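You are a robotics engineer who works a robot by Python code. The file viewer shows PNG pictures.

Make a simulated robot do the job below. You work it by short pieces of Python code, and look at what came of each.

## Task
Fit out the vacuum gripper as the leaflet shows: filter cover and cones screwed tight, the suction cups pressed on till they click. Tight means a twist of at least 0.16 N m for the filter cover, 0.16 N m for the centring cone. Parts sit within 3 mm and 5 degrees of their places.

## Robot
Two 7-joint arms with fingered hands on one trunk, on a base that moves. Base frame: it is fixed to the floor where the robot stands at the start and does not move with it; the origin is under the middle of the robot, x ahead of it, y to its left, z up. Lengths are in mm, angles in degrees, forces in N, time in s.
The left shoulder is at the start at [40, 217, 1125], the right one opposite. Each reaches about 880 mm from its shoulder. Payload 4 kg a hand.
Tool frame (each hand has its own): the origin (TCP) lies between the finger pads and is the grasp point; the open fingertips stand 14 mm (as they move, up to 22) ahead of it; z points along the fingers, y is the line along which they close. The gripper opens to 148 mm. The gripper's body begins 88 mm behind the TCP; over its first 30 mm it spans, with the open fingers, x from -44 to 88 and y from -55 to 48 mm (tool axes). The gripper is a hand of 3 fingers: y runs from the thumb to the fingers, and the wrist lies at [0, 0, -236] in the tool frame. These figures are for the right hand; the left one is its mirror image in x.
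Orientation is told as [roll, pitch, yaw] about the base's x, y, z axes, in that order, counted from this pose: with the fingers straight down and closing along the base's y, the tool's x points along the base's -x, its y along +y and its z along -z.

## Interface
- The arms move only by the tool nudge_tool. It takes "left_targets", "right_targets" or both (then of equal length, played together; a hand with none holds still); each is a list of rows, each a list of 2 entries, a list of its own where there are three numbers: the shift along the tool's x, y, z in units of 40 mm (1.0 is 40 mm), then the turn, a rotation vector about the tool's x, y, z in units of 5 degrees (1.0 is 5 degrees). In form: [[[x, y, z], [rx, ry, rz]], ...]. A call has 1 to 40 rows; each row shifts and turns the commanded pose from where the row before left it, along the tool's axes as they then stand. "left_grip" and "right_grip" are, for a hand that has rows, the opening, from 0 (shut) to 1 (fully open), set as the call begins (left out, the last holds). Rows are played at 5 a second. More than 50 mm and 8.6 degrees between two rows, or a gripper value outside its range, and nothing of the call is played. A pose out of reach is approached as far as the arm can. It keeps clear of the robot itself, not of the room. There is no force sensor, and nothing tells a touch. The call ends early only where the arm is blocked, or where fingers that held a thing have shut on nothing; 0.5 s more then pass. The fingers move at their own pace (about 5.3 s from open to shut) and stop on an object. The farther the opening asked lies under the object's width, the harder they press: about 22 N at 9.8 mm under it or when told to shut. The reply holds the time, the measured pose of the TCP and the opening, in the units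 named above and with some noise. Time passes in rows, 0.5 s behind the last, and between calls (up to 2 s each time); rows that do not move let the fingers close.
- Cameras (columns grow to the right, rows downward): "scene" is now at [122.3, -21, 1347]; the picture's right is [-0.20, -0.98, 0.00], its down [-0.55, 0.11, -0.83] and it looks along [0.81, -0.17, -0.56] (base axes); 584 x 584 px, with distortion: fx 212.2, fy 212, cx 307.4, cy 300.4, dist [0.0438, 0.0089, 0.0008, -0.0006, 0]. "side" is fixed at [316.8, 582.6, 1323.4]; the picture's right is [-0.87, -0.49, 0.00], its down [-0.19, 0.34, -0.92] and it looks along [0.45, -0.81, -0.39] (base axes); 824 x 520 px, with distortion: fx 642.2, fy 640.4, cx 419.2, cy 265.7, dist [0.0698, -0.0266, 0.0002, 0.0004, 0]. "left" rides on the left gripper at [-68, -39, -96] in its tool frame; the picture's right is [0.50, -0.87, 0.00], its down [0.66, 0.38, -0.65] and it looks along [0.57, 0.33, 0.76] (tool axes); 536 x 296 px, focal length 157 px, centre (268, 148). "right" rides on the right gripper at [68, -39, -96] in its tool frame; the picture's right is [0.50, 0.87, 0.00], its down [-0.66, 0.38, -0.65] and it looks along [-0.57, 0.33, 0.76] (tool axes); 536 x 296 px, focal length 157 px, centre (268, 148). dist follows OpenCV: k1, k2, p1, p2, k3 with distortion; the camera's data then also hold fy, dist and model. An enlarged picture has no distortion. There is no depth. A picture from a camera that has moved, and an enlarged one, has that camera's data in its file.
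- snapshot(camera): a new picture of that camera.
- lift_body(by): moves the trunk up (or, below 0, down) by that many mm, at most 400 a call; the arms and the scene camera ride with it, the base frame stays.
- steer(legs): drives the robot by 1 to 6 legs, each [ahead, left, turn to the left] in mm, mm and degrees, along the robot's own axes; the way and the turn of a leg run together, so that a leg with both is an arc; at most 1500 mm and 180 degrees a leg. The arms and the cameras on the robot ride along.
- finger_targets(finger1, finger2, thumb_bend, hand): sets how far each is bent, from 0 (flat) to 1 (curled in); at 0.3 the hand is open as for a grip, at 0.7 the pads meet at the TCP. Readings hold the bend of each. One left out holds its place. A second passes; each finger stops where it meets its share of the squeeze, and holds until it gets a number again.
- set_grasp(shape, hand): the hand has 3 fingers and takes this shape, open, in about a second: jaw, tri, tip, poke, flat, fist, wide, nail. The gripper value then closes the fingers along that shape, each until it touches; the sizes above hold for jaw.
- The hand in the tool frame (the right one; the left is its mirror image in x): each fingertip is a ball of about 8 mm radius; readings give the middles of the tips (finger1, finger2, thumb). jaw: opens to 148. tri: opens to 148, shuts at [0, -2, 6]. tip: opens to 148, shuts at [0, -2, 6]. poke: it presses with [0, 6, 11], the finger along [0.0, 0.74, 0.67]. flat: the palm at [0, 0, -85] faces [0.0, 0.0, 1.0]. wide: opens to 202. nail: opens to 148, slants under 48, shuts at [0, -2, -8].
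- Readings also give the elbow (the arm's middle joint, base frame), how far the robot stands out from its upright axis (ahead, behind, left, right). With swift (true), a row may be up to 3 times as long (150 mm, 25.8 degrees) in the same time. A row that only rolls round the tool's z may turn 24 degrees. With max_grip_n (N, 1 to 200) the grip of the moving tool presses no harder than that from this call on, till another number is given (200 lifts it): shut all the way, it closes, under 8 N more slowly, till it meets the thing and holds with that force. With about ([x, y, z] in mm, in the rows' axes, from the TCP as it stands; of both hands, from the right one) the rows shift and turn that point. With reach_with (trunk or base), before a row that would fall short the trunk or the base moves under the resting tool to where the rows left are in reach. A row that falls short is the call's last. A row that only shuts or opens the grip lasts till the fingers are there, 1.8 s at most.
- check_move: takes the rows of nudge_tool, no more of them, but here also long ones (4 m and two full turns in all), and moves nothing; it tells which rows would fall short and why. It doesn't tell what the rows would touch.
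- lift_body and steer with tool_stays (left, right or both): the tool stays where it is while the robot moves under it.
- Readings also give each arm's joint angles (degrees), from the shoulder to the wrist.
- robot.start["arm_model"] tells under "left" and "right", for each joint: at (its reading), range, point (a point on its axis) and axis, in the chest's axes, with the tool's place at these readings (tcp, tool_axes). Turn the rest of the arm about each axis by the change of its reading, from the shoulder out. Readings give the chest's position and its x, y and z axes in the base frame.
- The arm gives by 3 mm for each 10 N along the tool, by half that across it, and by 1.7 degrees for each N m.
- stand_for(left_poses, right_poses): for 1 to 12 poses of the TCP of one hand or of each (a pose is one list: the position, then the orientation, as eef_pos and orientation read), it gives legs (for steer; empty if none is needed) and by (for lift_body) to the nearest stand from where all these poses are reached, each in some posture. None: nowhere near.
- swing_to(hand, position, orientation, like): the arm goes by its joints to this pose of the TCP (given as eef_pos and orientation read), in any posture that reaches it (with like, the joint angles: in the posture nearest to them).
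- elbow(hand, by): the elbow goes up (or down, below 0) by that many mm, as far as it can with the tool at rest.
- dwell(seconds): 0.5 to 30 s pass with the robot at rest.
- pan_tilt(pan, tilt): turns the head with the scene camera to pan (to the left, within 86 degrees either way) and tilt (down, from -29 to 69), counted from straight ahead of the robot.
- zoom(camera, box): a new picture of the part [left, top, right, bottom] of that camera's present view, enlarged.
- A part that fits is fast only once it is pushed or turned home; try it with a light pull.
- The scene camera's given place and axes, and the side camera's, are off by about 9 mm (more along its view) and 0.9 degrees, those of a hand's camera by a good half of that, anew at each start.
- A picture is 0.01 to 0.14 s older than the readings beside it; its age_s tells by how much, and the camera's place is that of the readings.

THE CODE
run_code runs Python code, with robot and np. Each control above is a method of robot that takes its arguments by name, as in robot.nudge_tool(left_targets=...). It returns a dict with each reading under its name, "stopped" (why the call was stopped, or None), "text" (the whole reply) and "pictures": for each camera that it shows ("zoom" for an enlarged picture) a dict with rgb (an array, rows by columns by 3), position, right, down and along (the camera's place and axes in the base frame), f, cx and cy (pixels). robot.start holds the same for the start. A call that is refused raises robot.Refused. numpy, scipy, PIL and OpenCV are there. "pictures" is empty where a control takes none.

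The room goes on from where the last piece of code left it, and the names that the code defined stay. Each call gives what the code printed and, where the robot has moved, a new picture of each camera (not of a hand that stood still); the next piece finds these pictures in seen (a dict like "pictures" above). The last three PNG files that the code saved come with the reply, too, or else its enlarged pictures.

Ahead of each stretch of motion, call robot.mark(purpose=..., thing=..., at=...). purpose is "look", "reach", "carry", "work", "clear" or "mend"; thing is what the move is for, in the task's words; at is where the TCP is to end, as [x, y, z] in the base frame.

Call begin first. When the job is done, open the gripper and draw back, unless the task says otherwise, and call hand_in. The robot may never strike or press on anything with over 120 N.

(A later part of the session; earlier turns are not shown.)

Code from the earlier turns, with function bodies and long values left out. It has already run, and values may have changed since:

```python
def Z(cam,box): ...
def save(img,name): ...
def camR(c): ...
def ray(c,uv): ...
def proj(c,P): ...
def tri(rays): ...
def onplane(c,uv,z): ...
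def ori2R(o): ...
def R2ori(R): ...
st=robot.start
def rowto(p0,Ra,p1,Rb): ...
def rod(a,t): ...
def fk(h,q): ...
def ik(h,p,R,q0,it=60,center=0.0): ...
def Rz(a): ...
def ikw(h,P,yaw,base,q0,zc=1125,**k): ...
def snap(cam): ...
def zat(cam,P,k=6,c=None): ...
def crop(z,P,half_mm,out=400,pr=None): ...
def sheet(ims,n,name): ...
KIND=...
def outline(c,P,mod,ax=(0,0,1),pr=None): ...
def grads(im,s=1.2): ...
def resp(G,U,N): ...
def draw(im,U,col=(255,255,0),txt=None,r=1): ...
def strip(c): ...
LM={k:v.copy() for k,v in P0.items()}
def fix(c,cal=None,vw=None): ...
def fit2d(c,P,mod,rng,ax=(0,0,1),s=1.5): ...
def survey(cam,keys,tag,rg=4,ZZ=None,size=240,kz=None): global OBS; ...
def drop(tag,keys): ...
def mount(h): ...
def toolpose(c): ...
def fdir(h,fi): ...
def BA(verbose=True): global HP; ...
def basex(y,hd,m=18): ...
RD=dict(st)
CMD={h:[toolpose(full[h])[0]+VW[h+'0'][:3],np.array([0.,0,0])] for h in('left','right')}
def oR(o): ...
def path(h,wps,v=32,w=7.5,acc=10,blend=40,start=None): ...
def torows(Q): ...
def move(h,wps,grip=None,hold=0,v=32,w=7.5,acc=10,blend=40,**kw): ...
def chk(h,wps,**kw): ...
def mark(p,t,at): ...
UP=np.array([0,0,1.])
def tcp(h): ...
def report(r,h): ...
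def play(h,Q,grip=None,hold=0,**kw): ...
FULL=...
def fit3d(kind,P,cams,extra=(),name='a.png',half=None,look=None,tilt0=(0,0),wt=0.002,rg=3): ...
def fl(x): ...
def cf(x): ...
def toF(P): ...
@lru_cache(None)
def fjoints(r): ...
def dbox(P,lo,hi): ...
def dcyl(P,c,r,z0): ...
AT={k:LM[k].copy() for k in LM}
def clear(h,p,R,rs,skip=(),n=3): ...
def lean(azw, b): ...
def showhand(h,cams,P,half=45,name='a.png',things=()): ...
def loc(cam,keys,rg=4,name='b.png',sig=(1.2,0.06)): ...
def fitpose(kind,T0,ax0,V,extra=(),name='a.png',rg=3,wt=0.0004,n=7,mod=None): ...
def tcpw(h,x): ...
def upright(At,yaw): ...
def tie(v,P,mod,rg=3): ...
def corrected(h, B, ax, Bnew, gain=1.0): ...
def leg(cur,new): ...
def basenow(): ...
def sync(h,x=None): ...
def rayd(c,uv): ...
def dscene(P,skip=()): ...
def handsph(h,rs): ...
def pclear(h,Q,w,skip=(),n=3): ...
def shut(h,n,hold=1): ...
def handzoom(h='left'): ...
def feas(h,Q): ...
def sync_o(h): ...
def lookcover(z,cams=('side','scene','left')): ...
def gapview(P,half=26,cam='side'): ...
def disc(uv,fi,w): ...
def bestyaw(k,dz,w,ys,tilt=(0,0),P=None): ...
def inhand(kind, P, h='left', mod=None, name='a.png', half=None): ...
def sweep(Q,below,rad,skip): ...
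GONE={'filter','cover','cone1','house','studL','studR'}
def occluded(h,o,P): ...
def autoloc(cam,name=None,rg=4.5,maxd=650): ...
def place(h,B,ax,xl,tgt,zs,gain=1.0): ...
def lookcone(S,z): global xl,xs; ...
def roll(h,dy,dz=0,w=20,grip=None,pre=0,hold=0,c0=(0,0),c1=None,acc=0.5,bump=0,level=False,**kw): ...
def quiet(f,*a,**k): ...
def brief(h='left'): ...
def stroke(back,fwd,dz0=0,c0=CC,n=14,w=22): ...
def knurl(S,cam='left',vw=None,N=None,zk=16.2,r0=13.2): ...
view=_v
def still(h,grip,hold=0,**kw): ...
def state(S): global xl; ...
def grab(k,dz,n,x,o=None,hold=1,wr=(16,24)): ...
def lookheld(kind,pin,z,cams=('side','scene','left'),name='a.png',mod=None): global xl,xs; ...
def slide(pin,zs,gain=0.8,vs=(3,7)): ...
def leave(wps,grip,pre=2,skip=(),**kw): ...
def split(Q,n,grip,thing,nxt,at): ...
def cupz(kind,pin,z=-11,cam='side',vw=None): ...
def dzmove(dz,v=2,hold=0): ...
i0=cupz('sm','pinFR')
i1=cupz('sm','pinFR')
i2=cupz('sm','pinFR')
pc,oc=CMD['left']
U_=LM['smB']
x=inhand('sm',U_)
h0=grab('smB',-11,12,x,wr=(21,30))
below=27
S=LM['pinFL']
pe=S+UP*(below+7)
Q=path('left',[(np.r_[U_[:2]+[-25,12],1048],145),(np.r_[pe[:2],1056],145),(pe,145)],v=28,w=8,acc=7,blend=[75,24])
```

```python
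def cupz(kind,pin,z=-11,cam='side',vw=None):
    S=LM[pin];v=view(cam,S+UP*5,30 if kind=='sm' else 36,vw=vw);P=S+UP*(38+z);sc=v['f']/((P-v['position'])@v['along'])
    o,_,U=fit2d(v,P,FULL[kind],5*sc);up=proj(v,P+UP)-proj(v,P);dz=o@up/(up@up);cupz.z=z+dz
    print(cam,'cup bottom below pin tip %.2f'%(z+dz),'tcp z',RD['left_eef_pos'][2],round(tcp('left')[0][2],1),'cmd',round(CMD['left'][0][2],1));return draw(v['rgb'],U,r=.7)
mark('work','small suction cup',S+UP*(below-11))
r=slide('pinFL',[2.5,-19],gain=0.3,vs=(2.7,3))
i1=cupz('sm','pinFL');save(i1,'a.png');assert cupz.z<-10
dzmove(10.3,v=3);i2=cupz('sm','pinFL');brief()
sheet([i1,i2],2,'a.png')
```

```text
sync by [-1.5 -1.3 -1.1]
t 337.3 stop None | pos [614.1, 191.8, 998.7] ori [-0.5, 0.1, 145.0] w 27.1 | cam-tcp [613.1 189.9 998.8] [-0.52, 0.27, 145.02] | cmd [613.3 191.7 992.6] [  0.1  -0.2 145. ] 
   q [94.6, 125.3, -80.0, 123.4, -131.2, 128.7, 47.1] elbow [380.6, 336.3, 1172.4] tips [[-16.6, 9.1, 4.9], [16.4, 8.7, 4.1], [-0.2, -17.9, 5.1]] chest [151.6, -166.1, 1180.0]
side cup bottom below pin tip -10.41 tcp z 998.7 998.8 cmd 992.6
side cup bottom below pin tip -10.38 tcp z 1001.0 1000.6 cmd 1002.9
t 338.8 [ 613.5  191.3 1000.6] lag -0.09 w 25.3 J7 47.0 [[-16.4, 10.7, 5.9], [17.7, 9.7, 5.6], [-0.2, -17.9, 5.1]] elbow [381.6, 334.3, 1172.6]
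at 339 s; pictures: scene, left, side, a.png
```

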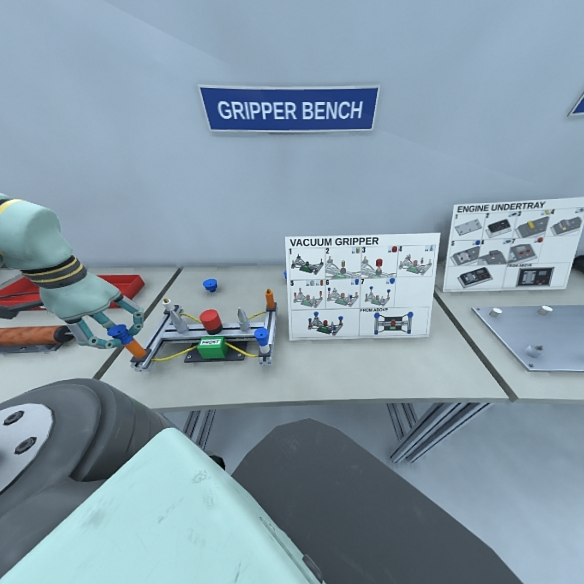

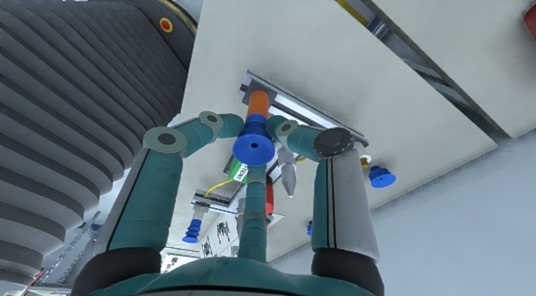

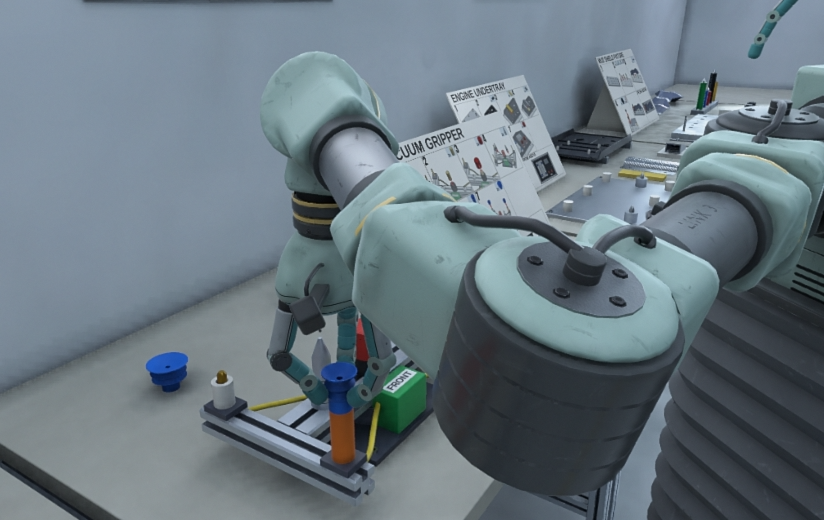

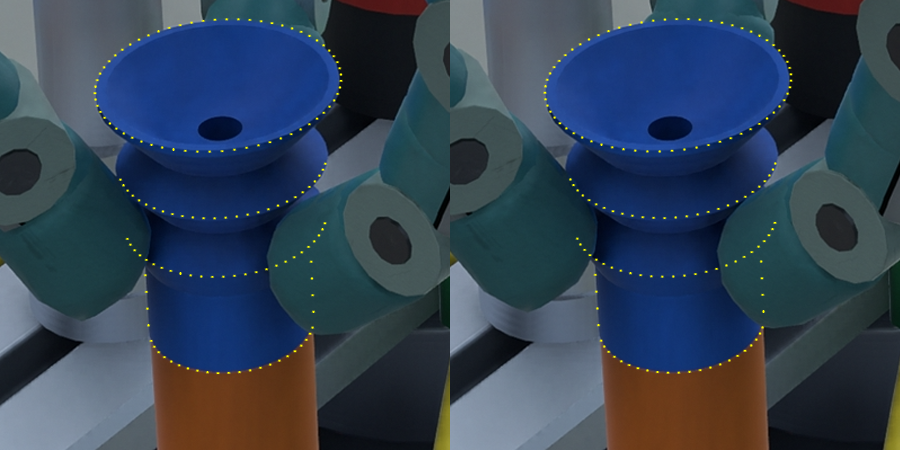

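```python
AT['smB']=LM['pinFL']+UP*27.5
pc,oc=CMD['left'];U_=LM['bigL'];b=basenow();nb=(217,-133,b[2]);db=np.array([nb[0]-b[0],nb[1]-b[1],0]);print(b,db)
bestyaw('bigL',-11,63,range(115,190,15))
Q=leave([(np.r_[pc[:2],1065],145),([760,135,1050],145),(np.r_[U_[:2],975]-db,145)],62,pre=0,v=30,w=8,acc=8,blend=[22,60])
mark('clear','small suction cup',pc+UP*55)
quiet(still,'left',46);brief()
mark('reach','large suction cup',U_-UP*11)
r=play('left',Q,grip=63)
r=robot.steer(legs=[leg(b,nb)]);report(r,'left');print(basenow(),{k:r[k] for k in r if k not in st})
xl=autoloc('left',name='b.png');sync('left',xl)
```

```text
(np.float64(151.3827160921415), np.float64(-163.50016958750464), np.float64(-40.00218067791929)) [65.6 30.5  0. ]
115 [(84.7, 'railL', 3), (96.1, 'whiteL', 3)] | 130 [(80.0, 'railL', 3), (93.1, 'whiteL', 3)] | 145 [(82.0, 'railL', 3), (96.3, 'whiteL', 3)] | 160 [(81.7, 'whiteL', 43), (84.4, 'pinBL', 43)] | 175 [(68.0, 'whiteL', 43), (70.2, 'pinBL', 43)] | 
17 [(13.1, 'smB', 24), (26.0, 'orF', 24), (26.0, 'pinFL', 24), (39.5, 'cone1', 20)]
t 340.1 [ 614.7  190.4 1003.2] lag -0.05 w 44.7 J7 46.8 [[-25.6, 14.4, 6.5], [26.0, 15.7, 6.2], [-0.4, -31.5, 5.9]] elbow [378.3, 337.7, 1175.2]
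t 343.9 stop None | pos [874.7, 89.5, 975.4] ori [-0.3, 0.0, 145.0] w 62.0 | cam-tcp [874.   88.6 974.9] [-0.36, 0.05, 144.87] | cmd [873.7  90.1 975. ] [  0.   0. 145.] 
   q [75.1, 81.3, -64.4, 70.9, -138.8, 123.2, 40.7] elbow [614.7, 197.9, 1172.1] tips [[-33.8, 19.9, 6.3], [34.4, 20.9, 5.6], [0.6, -39.1, 6.3]] chest [155.4, -167.6, 1178.4]
t 345.8 stop None | pos [937.4, 118.9, 976.7] ori [-0.1, 0.2, 144.9] w 62.0 | cam-tcp [937.7 118.3 977.9] [-0.13, 0.19, 144.95] | cmd [873.7  90.1 975. ] [  0.   0. 145.] 
   q [75.1, 81.4, -64.3, 71.0, -138.7, 123.3, 40.7] elbow [677.0, 221.1, 1169.8] tips [[-33.8, 19.9, 6.3], [34.4, 20.9, 5.6], [0.6, -39.1, 6.3]] chest [220.2, -138.5, 1178.5]
(np.float64(216.98385753745927), np.float64(-135.7988099547343), np.float64(-40.02639832300714)) {}
left75 [0.35, 0.11, -0.94, 0.03, 0.04, 0.05] {'bigL': 0.1, 'bigR': 0.1, 'tBR': 0.1}
sync by [64.3 28.4  1.9]
at 346 s; pictures: scene, right, left, side, b.png
```

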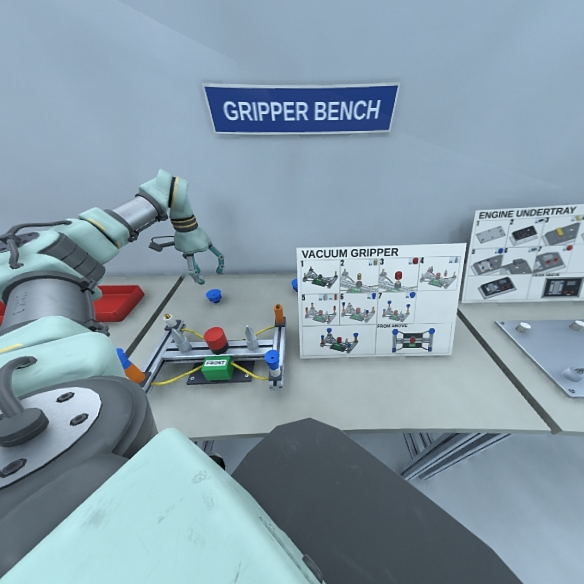

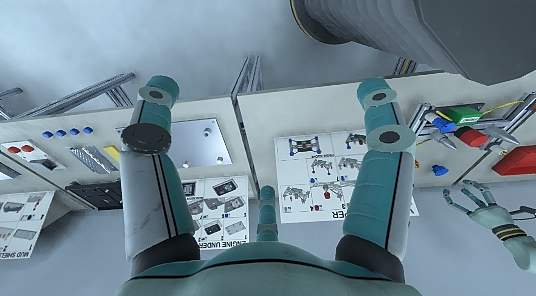

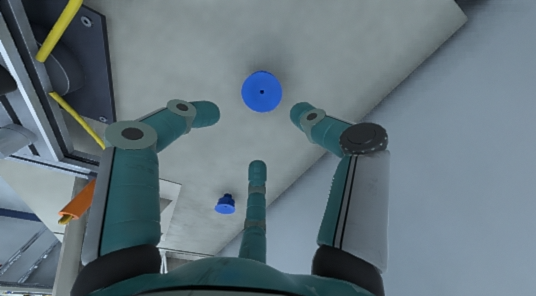

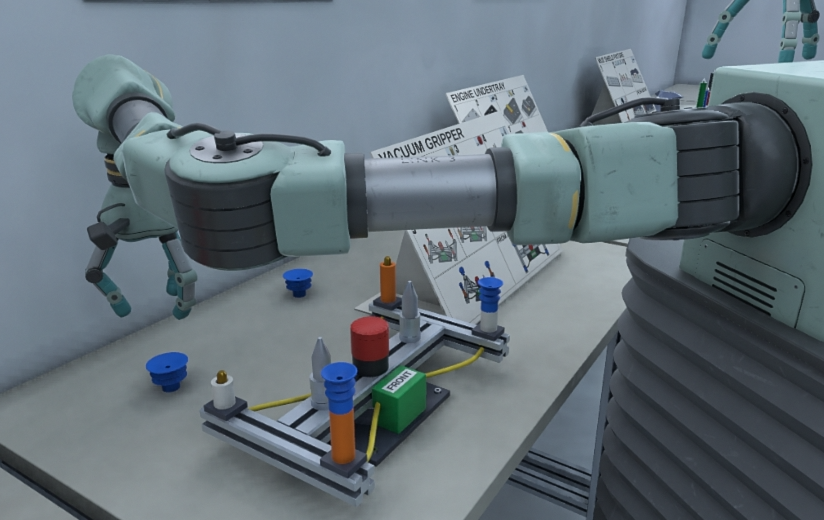

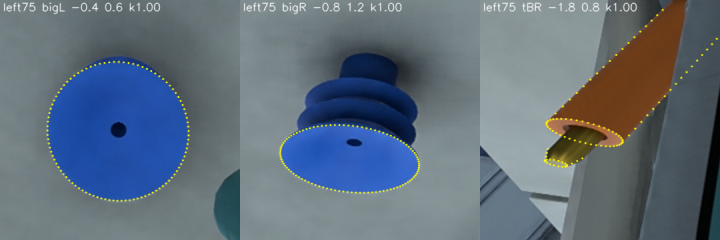

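```python
GONE.add('bigL');tg=U_-UP*9-oR([0,0,145])@[0,0.5,0]
quiet(move,'left',[(tg+UP*45,145),(tg,145)],v=18,acc=5,blend=15)
r=shut('left',13,hold=1);h0=handzoom()
V=[view('side',U_-UP*18,42),view('left',U_-UP*18,42,vw=autoloc('left'))]
T,B,ax=fitpose('big',U_,UP,V,name='c.png')
assert 36<RD['left_gripper_width']<50 and ax[2]>0.997
below=28.5;S=LM['pinBL'];pe=S+UP*(below+7);GONE.add('tBL')
bestyaw('pinBL',0,62,range(115,190,10),P=S+UP*14)
Q=path('left',[(np.r_[U_[:2]+[-8,3],1010],145),(np.r_[pe[:2],1028],145),(pe,145)],v=26,w=8,acc=7,blend=[55,24])
print(len(Q),pclear('left',Q,44,['table','bigL']),sweep(Q,below,11,['bigL']));assert feas('left',Q)
mark('carry','large suction cup',S+UP*(below-11))
r=play('left',Q);save(np.hstack([h0,handzoom()]),'b.png')
T,B,ax=lookheld('big','pinBL',7)
```

```text
t 349.5 stop None | pos [941.2, 122.5, 878.1] ori [0.0, 0.0, 144.8] w 39.8 | cam-tcp [941.4 120.4 877.8] [-0.09, 0.1, 144.92] | cmd [939.6 121.  879. ] [  0.   0. 145.] 
   q [59.0, 80.5, -63.6, 69.0, -124.4, 101.1, 51.2] elbow [677.6, 224.3, 1148.1] tips [[-23.9, 14.4, 4.5], [24.1, 14.4, 5.8], [0.3, -24.6, 5.6]] chest [220.4, -137.5, 1179.4]
left76 [0.2, 0.1, -0.3, 0.01, -0.0, 0.0] {'bigR': 0.0}
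big top [940.2 119.7 888.7] bottom [940.2 118.2 850.7] lean [0.  2.2]
115 [(24.8, 'whiteL', 11), (39.9, 'railL', 11)] | 125 [(24.8, 'whiteL', 11), (39.7, 'railL', 11)] | 135 [(24.8, 'whiteL', 24), (39.7, 'railL', 11)] | 145 [(24.8, 'whiteL', 11), (39.7, 'railL', 11)] | 155 [(24.8, 'whiteL', 11), (37.9, 'cone1', 5)] | 165 [(24.8, 'whiteL', 11), (30.2, 'cone1', 5)] | 175 [(24.8, 'whiteL', 11), (24.9, 'cone1', 5)] | 185 [(22.7, 'cone1', 5), (24.8, 'whiteL', 24)] | 
17 [(29.7, 'pinBL', 11), (35.7, 'whiteL', 11), (52.5, 'cone1', 7)] [(9.2, 'pinBL'), (18.0, 'whiteL'), (47.7, 'railL')]
t 353.1 stop None | pos [774.5, 182.1, 993.6] ori [0.0, 0.0, 144.8] w 39.7 | cam-tcp [774.4 182.2 993.3] [-0.02, 0.18, 144.85] | cmd [773.2 182.  994.2] [  0.   0. 145.] 
   q [82.7, 110.2, -75.8, 109.4, -125.0, 118.0, 55.0] elbow [540.0, 339.1, 1199.6] tips [[-23.9, 14.4, 4.5], [24.1, 14.4, 5.8], [0.3, -24.6, 5.6]] chest [220.2, -136.3, 1179.1]
left77 [0.82, -0.35, -0.18, 0.02, 0.06, 0.02] {'bigR': 0.2, 'tBR': 0.2}
big top [ 773.4  180.6 1004.8] bottom [773.7 181.  966.8] lean [-0.5 -0.6]
  bottom - pinBL [ 0.6 -1.   8.1]
tcp [775.2 181.9 993.1] cmd [773.2 182.  994.2] bottom in tool [-0.7  1.5 26.2]
at 353 s; pictures: scene, left, side, c.png, b.png, a.png
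```

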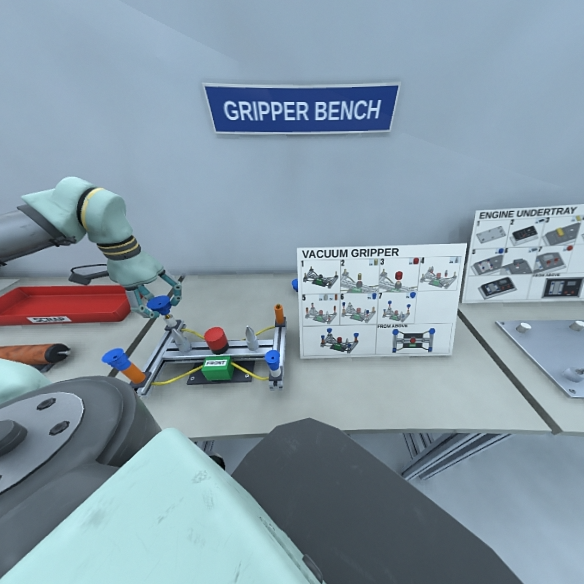

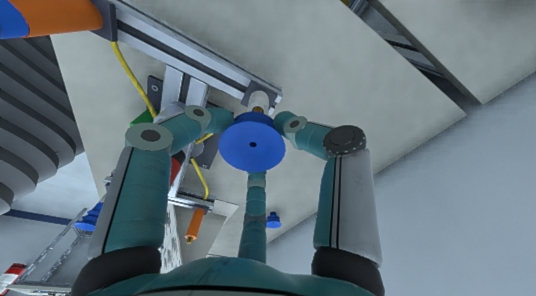

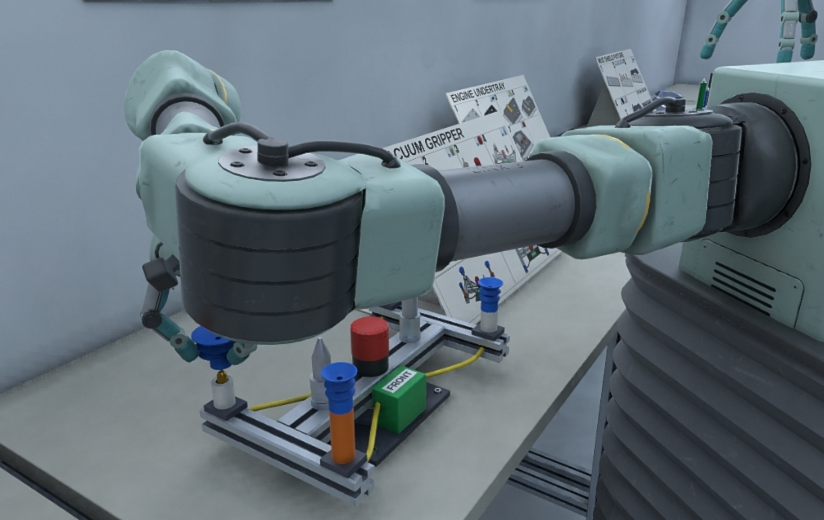

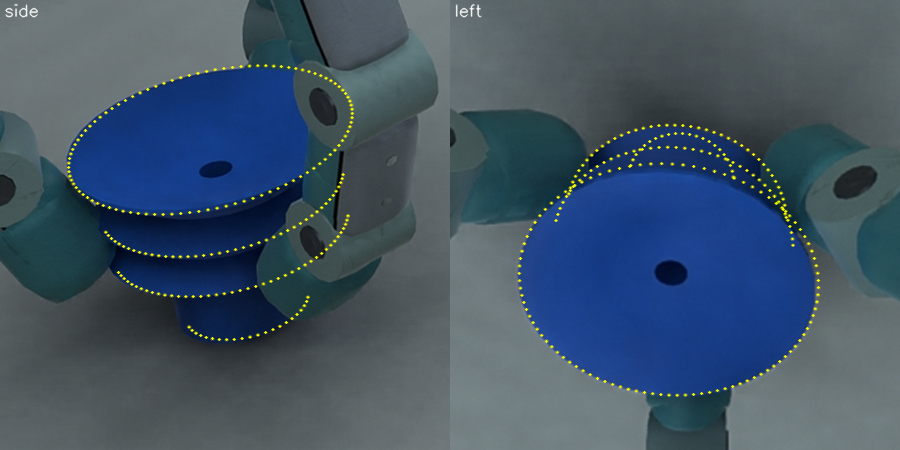

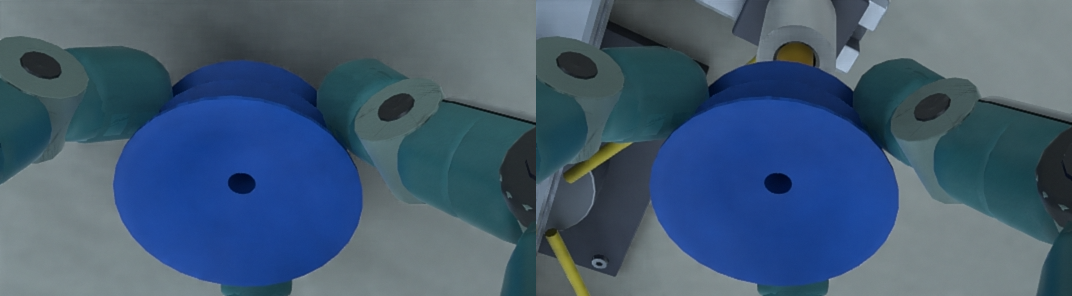

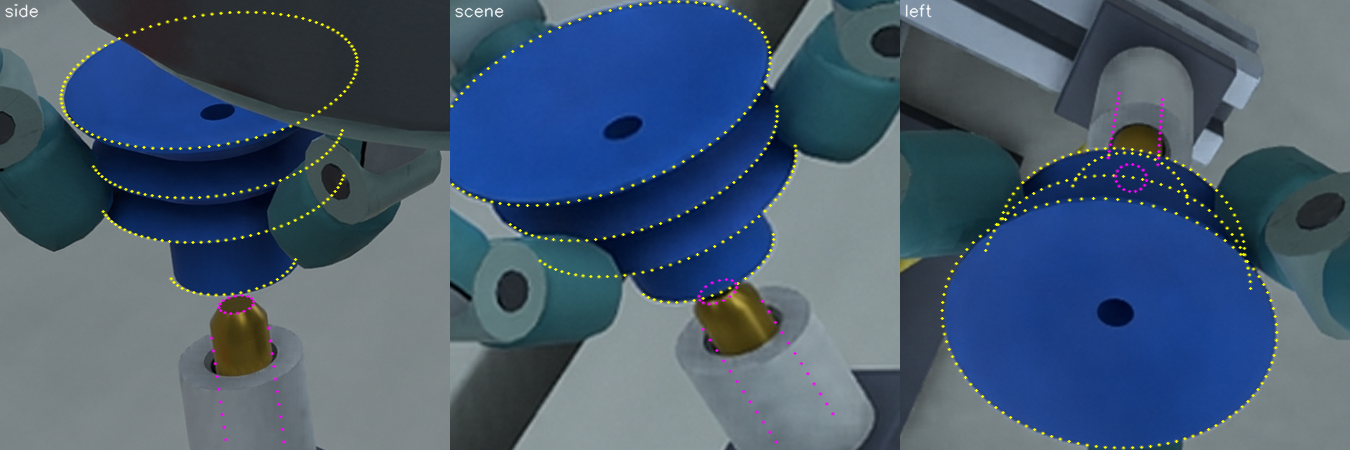

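```python
mark('work','large suction cup',S+UP*15)
r=slide('pinBL',[2.5,-19],gain=0.3,vs=(2.7,3))
i1=cupz('big','pinBL');save(i1,'a.png');assert cupz.z<-10
dzmove(10.5,v=3);i2=cupz('big','pinBL');brief()
sheet([i1,i2],2,'a.png')
```

```text
sync by [ 2.  -0.2 -1.1]
t 355.8 stop None | pos [773.8, 183.4, 972.6] ori [0.1, 0.0, 144.8] w 40.7 | cam-tcp [775.  182.5 972.3] [0.03, 0.13, 144.88] | cmd [774.7 183.  965.9] [ -0.2   0.1 144.9] 
   q [83.6, 110.4, -80.7, 109.3, -123.6, 112.5, 57.2] elbow [541.9, 335.9, 1195.1] tips [[-23.5, 12.9, 2.6], [23.9, 12.7, 5.2], [0.3, -24.6, 5.6]] chest [218.0, -136.5, 1179.0]
side cup bottom below pin tip -10.70 tcp z 972.6 972.3 cmd 965.9
side cup bottom below pin tip -10.70 tcp z 973.7 973.8 cmd 976.4
t 357.1 [774.5 183.2 973.8] lag -0.04 w 40.0 J7 56.9 [[-23.8, 14.2, 5.3], [24.4, 14.0, 5.5], [0.3, -24.6, 5.6]] elbow [538.7, 337.7, 1197.9]
at 357 s; pictures: scene, left, side, a.png
```

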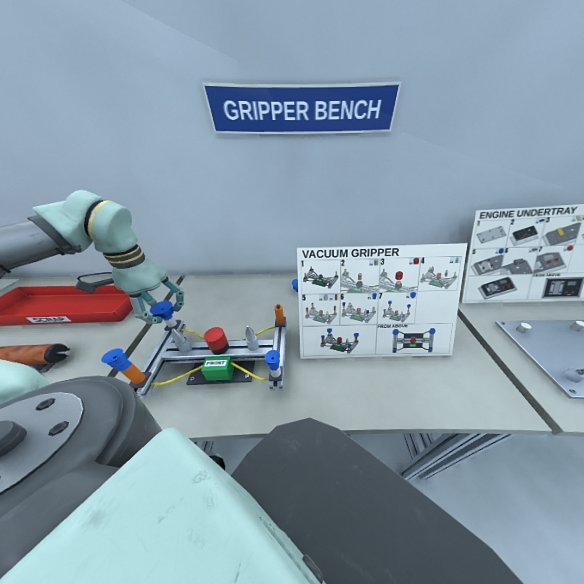

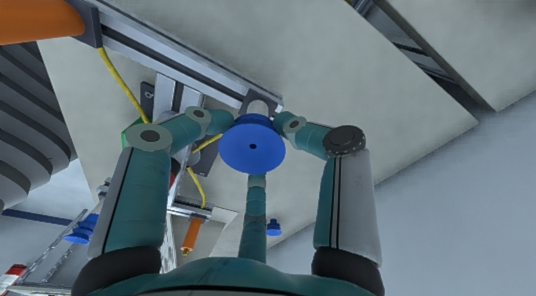

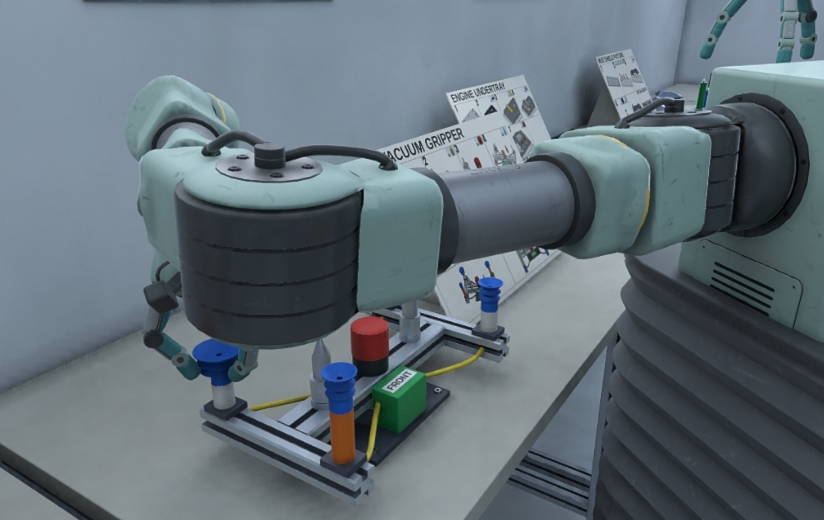

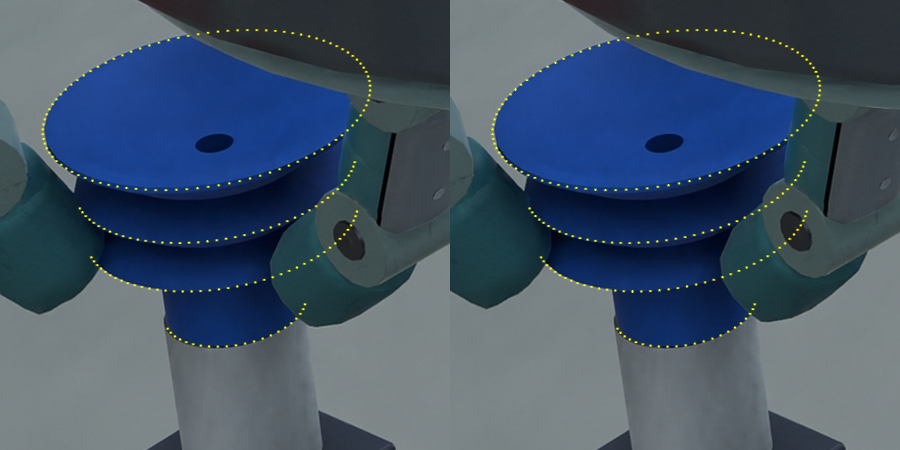

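```python
AT['bigL']=LM['pinBL']+UP*27.5
pc,oc=CMD['left'];U_=LM['bigR']
Q=leave([(np.r_[pc[:2],1040],145),([925,-40,1020],150),(np.r_[U_[:2],965],152)],63,pre=0,v=28,w=8,acc=7,blend=[24,70])
mark('clear','large suction cup',pc+UP*55)
quiet(still,'left',63);brief()
mark('reach','large suction cup',U_-UP*9)
r=play('left',Q)
def armgap():
    q=RD['left_joint angles'];Rc=np.array(RD['chest axes']).T;p_,_,pts,_=fk('left',q);pts=(pts-p_)@Rc.T+np.array(RD['left_eef_pos'])
    P=np.vstack([np.linspace(pts[1],pts[3],20),np.linspace(pts[3],pts[4],6),np.linspace(pts[4],pts[5],20)])
    print('arm axis to things',sorted((round(float(v.min())),k) for k,v in dscene(P).items())[:4],pts[3:6])
armgap();xl=autoloc('left');sync('left',xl);save(Z('scene',[190,150,350,310])['rgb'],'a.png')
```

```text
22 [(4.1, 'bigL', 11), (26.1, 'pinBL', 11), (26.4, 'whiteL', 11), (43.5, 'railL', 11)]
t 358.3 [772.7 182.9 975.4] lag 0.06 w 64.4 J7 56.8 [[-32.9, 19.1, 4.7], [34.5, 19.8, 5.3], [-0.3, -40.4, 5.5]] elbow [538.4, 335.7, 1196.8]
t 363.0 stop None | pos [975.7, -178.1, 965.4] ori [0.2, -0.3, 152.3] w 64.2 | cam-tcp [ 975.8 -179.   963.9] [0.18, -0.33, 152.2] | cmd [ 974.7 -178.9  965. ] [  0.   0. 152.] 
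   q [87.0, 43.4, -75.6, 48.7, -141.1, 120.9, 65.2] elbow [753.3, -6.6, 1170.7] tips [[-33.7, 19.4, 5.0], [34.5, 19.7, 4.3], [0.5, -38.6, 5.7]] chest [221.1, -139.0, 1177.8]
arm axis to things [(111, 'wall'), (115, 'leafstand'), (131, 'leaflet'), (181, 'cone2')] [[ 758.3   -5.7 1168.7]
 [ 842.5  -46.5 1175.6]
 [ 976.3 -177.4 1201.1]]
left79 [-1.08, 1.32, -0.75, 0.02, 0.01, -0.0] {'bigR': 0.1}
sync by [ 0.   1.3 -1.8]
at 363 s; pictures: scene, left, side, a.png
```

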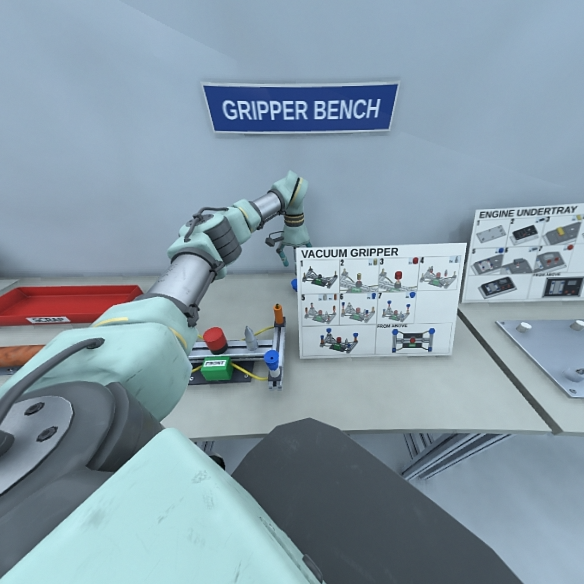

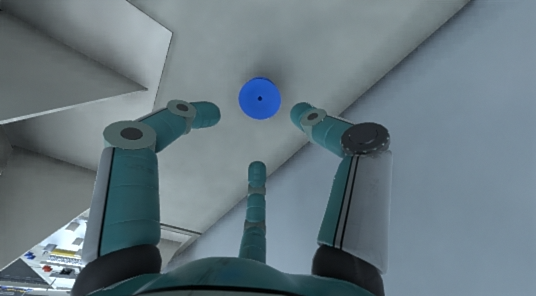

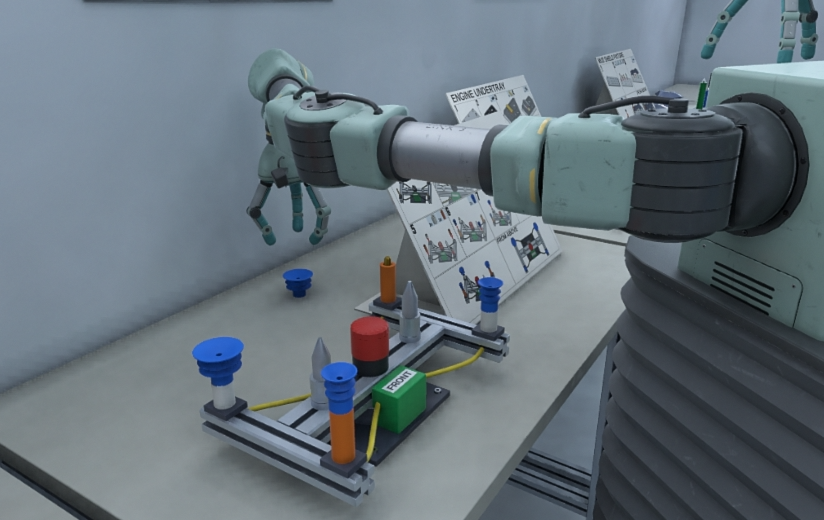

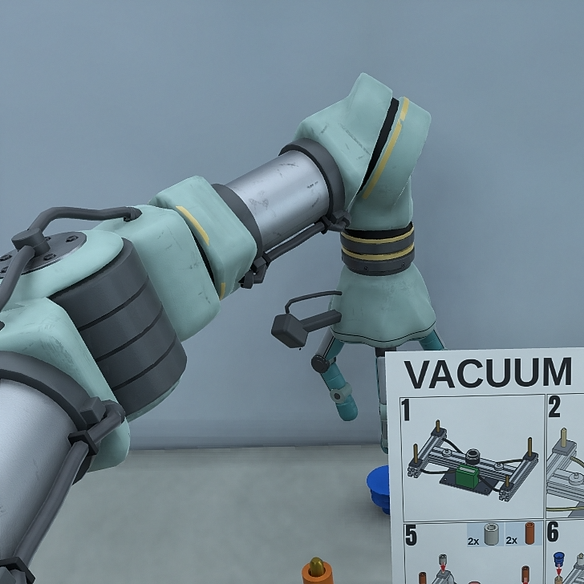

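```python
GONE.add('bigR');tg=U_-UP*9-oR([0,0,152])@[0,0.5,0]
mark('reach','large suction cup',tg)
quiet(move,'left',[(tg+UP*45,152),(tg,152)],v=18,acc=5,blend=15)
r=shut('left',13,hold=1)
```

```text
t 367.2 stop None | pos [976.0, -179.3, 879.5] ori [0.0, 0.2, 152.2] w 40.3 | cam-tcp [ 975.8 -179.9  880.1] [-0.11, 0.05, 152.13] | cmd [ 974.9 -178.5  879. ] [  0.   0. 152.] 
   q [77.0, 42.2, -71.4, 47.2, -139.3, 109.9, 70.1] elbow [749.7, -4.9, 1122.5] tips [[-25.7, 14.8, 5.0], [24.7, 13.6, 4.9], [0.0, -26.0, 5.2]] chest [221.2, -138.9, 1177.8]
at 367 s; pictures: scene, left, side
```

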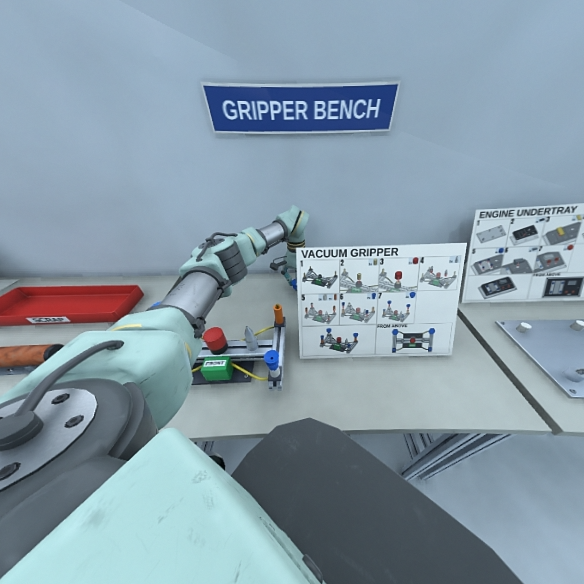

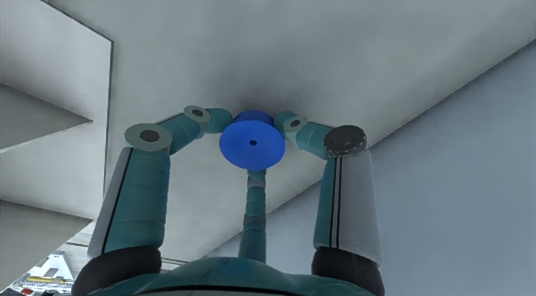

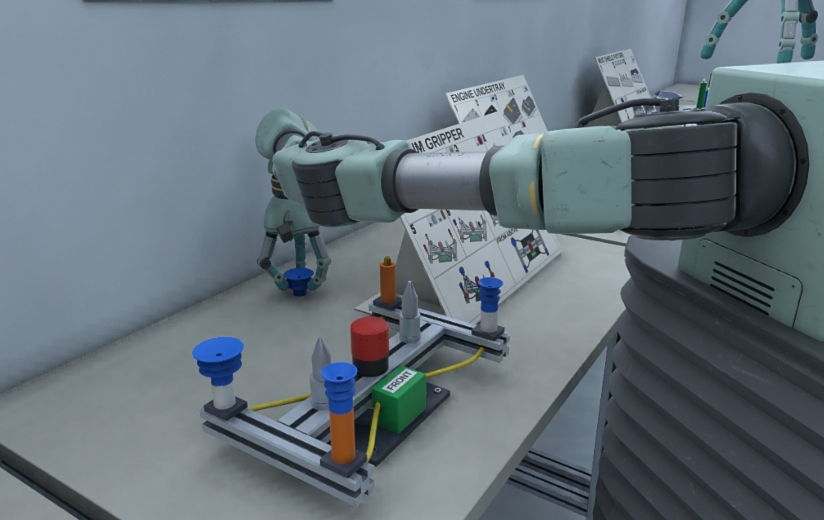

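```python
below=27.5;S=LM['pinBR'];pe=S+UP*(below+7)
bestyaw('pinBR',0,62,range(160,205,8),P=S+UP*14)
p0=CMD['left'][0]
for via in [[(900,-85,1020,158),(810,-72,1065,175)],[(900,-100,1020,158),(815,-85,1062,175)],[(900,-70,1020,158),(800,-62,1065,175)]]:
    wps=[(p0+UP*50,152)]+[(np.array(v[:3],float),v[3]) for v in via]+[(np.r_[pe[:2],1058],184),(pe,184)]
    Q=path('left',wps,v=26,w=8,acc=7,blend=[25,45,35,15])
    print(via,len(Q),pclear('left',Q,44,['table','bigR']),sweep(Q,below,11,['bigR']),feas('left',Q))
print({k:np.round(v,1) for k,v in AT.items()})
print(KIND)
```

```text
160 [(1.1, 'leaflet', 16), (24.8, 'orB', 24)] | 168 [(9.0, 'leaflet', 16), (24.8, 'orB', 24)] | 176 [(16.6, 'leaflet', 15), (24.8, 'orB', 11)] | 184 [(23.5, 'leaflet', 15), (24.8, 'orB', 11)] | 192 [(24.8, 'orB', 11), (27.6, 'leaflet', 11)] | 200 [(22.6, 'leaflet', 11), (24.8, 'orB', 11)] | 
[(900, -85, 1020, 158), (810, -72, 1065, 175)] 20 [(21.8, 'leaflet', 16), (28.9, 'pinBR', 11), (34.8, 'orB', 11)] [(9.2, 'pinBR'), (18.0, 'orB'), (44.8, 'leaflet')] True
[(900, -100, 1020, 158), (815, -85, 1062, 175)] 19 [(21.8, 'leaflet', 16), (28.9, 'pinBR', 11), (34.8, 'orB', 11)] [(9.2, 'pinBR'), (18.0, 'orB'), (44.8, 'leaflet')] True
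[(900, -70, 1020, 158), (800, -62, 1065, 175)] 21 [(21.8, 'leaflet', 16), (28.9, 'pinBR', 11), (34.8, 'orB', 11)] [(9.2, 'pinBR'), (18.0, 'orB'), (44.8, 'leaflet')] True
{'pinBL': array([773.2, 182. , 958.7]), 'pinBR': array([ 756.9, -117.2,  985.7]), 'pinFL': array([613.5, 190.9, 985.7]), 'pinFR': array([ 597.2, -108.4,  958.6]), 'house': array([685.2,  36.8, 942.7]), 'studL': array([689.8, 121.6, 929.8]), 'studR': array([680.6, -48. , 929.8]), 'filter': array([685.2,  36.8, 958.2]), 'cover': array([685.2,  36.8, 968.7]), 'bigL': array([773.2, 182. , 986.2]), 'bigR': array([ 974.7, -178.9,  888. ]), 'smB': array([ 613.5,  190.9, 1013.2]), 'smF': array([ 597.2, -108.4,  986.1]), 'whiteL': array([773.2, 182. , 947.7]), 'orB': array([ 756.9, -117.2,  974.7]), 'orF': array([613.5, 190.9, 974.7]), 'cone1': array([689.8, 121.6, 992. ]), 'cone2': array([680.6, -48. , 992. ]), 'whiteR': array([ 597.2, -108.4,  947.6])}
{'pinBL': 'pinS', 'pinFR': 'pinS', 'pinBR': 'pinL', 'pinFL': 'pinL', 'house': 'house', 'studL': 'stud', 'studR': 'stud', 'filter': 'filter', 'cover': 'cover', 'bigL': 'big', 'bigR': 'big', 'smB': 'sm', 'smF': 'sm', 'whiteL': 'white', 'whiteR': 'white', 'orB': 'or', 'orF': 'or', 'cone1': 'cone', 'cone2': 'cone', 'tFL': 'tipL', 'tBR': 'tipL', 'tBL': 'tipS', 'tFR': 'tipS', 'lid': 'cover'}
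at 367 s; pictures: scene, side
```

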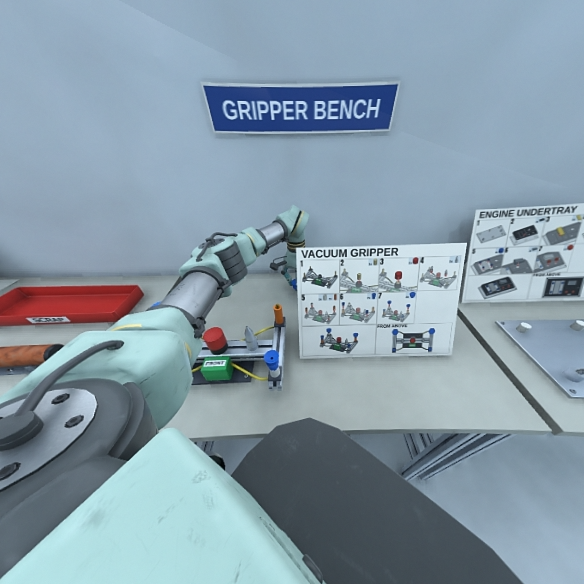

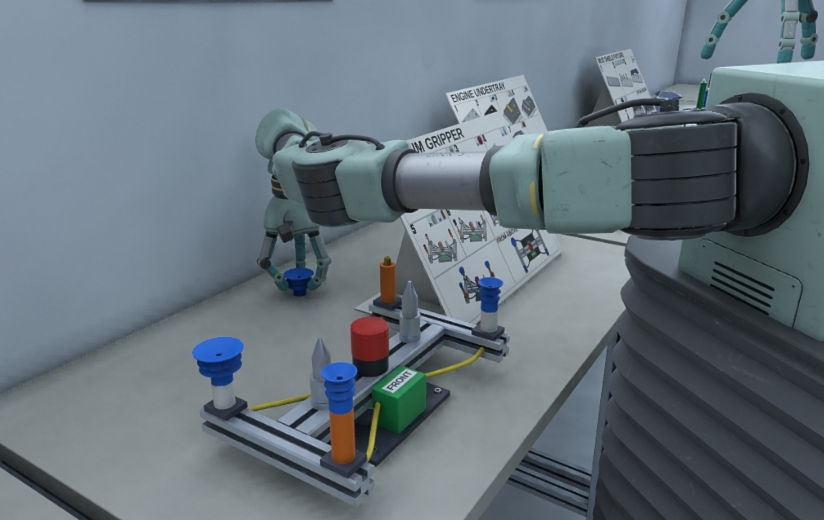

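```python
via=[(900,-85,1020,158),(810,-72,1065,176)]
wps=[(p0+UP*50,152)]+[(np.array(v[:3],float),v[3]) for v in via]+[(np.r_[pe[:2],1058],186),(pe,186)]
Q=path('left',wps,v=26,w=8,acc=7,blend=[25,45,35,15])
print(pclear('left',Q,44,['table','bigR']),sweep(Q,below,11,['bigR']));assert feas('left',Q)
mark('carry','large suction cup',S+UP*(below-11));r=play('left',Q)
GONE.add('tBR')
for k,pn,kd in [('cBL','pinBL','big'),('cFR','pinFR','sm'),('cFL','pinFL','sm')]:
    LM[k]=LM[pn]+UP*27.5;KIND[k]=kd
T,B,ax=lookheld('big','pinBR',7)
```

```text
[(23.6, 'leaflet', 16), (28.9, 'pinBR', 11), (34.8, 'orB', 11)] [(9.2, 'pinBR'), (18.0, 'orB'), (44.8, 'leaflet')]
t 371.5 stop None | pos [756.4, -117.8, 1020.1] ori [0.2, 0.0, -174.1] w 40.3 | cam-tcp [ 756.7 -116.9 1020.9] [0.12, 0.02, -174.1] | cmd [ 756.9 -117.2 1020.2] [  0.   0. 186.] 
   q [83.3, 67.8, -65.6, 117.5, -135.2, 136.3, 134.6] elbow [723.8, 147.6, 1172.0] tips [[-24.4, 14.3, 4.8], [24.7, 13.6, 4.9], [-0.2, -25.9, 6.1]] chest [221.1, -138.2, 1178.9]
no landmarks
big top [ 756.4 -118.9 1029.3] bottom [ 756.5 -118.6  991.3] lean [-0.3 -0.5]
  bottom - pinBR [-0.3 -1.4  5.7]
tcp [ 756.7 -116.9 1020.9] cmd [ 756.9 -117.2 1020.2] bottom in tool [-0.4  1.6 29.6]
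at 371 s; pictures: scene, left, side, a.png
```

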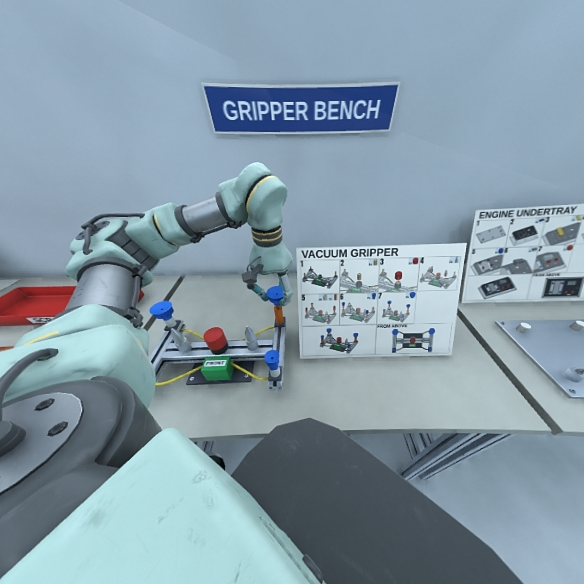

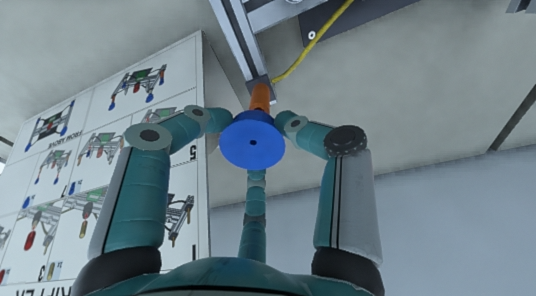

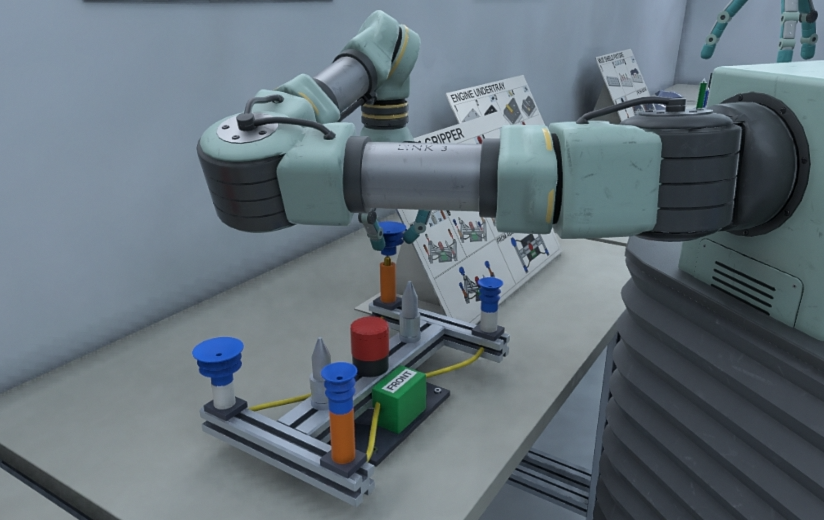

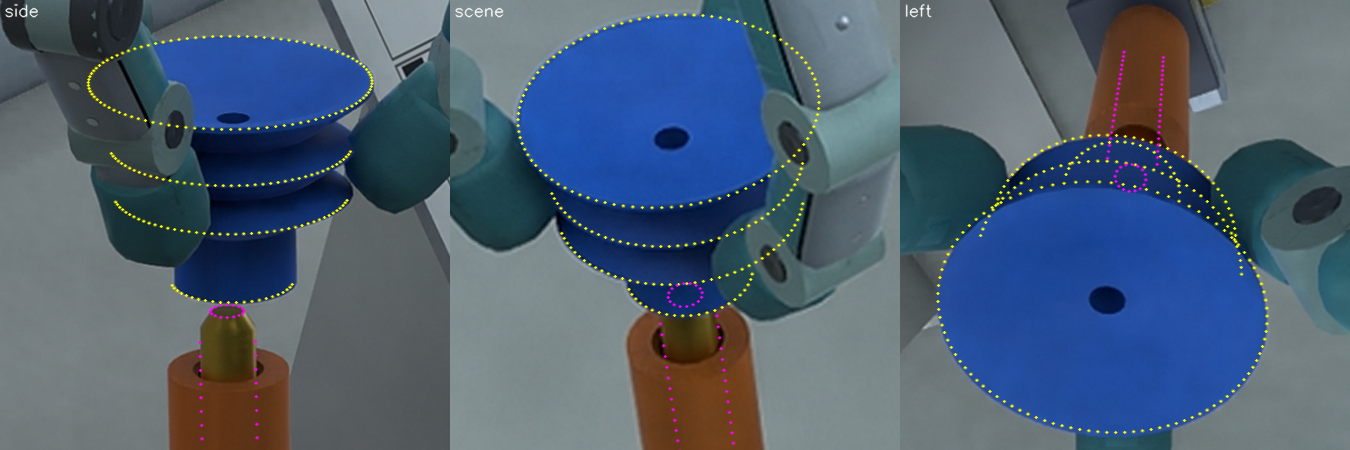

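```python
B0,ax0=B.copy(),ax.copy()
xs=autoloc('scene')
V=[view('side',S+UP*16,40),view('scene',S+UP*16,40,vw=xs)]
T2,B2,ax2=fitpose('big',S+UP*44,UP,V,extra=['pinBR'],name='a.png')
print(armgap())
```

```text
scene82 [0.69, 0.14, -0.33, -0.03, 0.0, -0.01] {'lid': 0.3, 'cBL': 0.2, 'cFR': 0.1, 'cFL': 5.1}
big top [ 755.7 -118.9 1029.3] bottom [ 756.2 -118.5  991.3] lean [-0.8 -0.6]
  bottom - pinBR [-0.6 -1.3  5.7]
arm axis to things [(153, 'leafstand'), (166, 'leaflet'), (172, 'smB'), (179, 'cone1')] [[ 726.2  147.9 1169.9]
 [ 756.    64.  1199.5]
 [ 755.5 -116.3 1255.8]]
None
at 371 s; pictures: a.png
```

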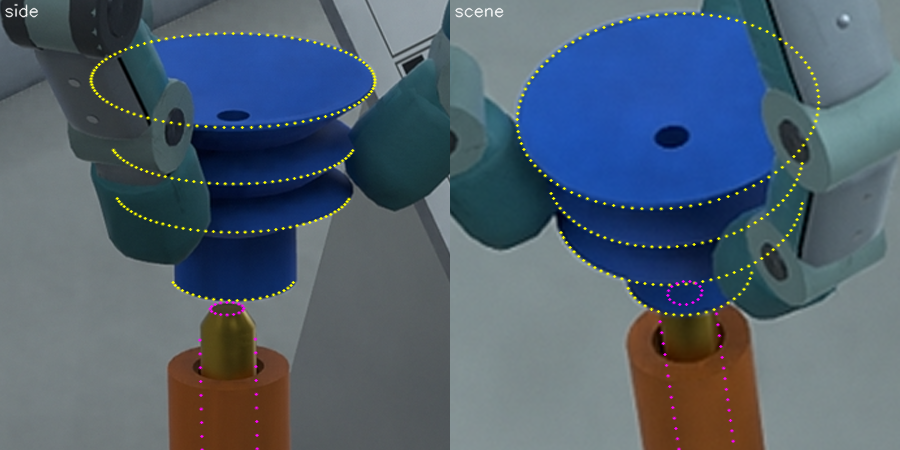

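```python
B=(B0+B2)/2;ax=ax0
mark('work','large suction cup',S+UP*17)
r=slide('pinBR',[2.5,-19],gain=0.3,vs=(2.7,3))
i1=cupz('big','pinBR');sheet([i1],1,'a.png')
```

```text
sync by [-0.1  0.3  0.7]
t 373.7 stop None | pos [755.7, -114.7, 1002.3] ori [0.4, 0.1, -174.2] w 41.6 | cam-tcp [ 756.4 -118.  1002.9] [0.42, 0.15, -174.17] | cmd [ 757.3 -115.5  996.2] [ -0.3   0.  185.9] 
   q [79.6, 68.4, -64.8, 118.1, -135.2, 132.7, 136.3] elbow [721.3, 153.9, 1165.8] tips [[-24.5, 12.3, 5.9], [24.7, 13.6, 4.9], [0.3, -26.5, 4.8]] chest [219.0, -137.3, 1178.3]
side cup bottom below pin tip -10.50 tcp z 1002.3 1002.9 cmd 996.2
at 374 s; pictures: scene, left, side, a.png
```

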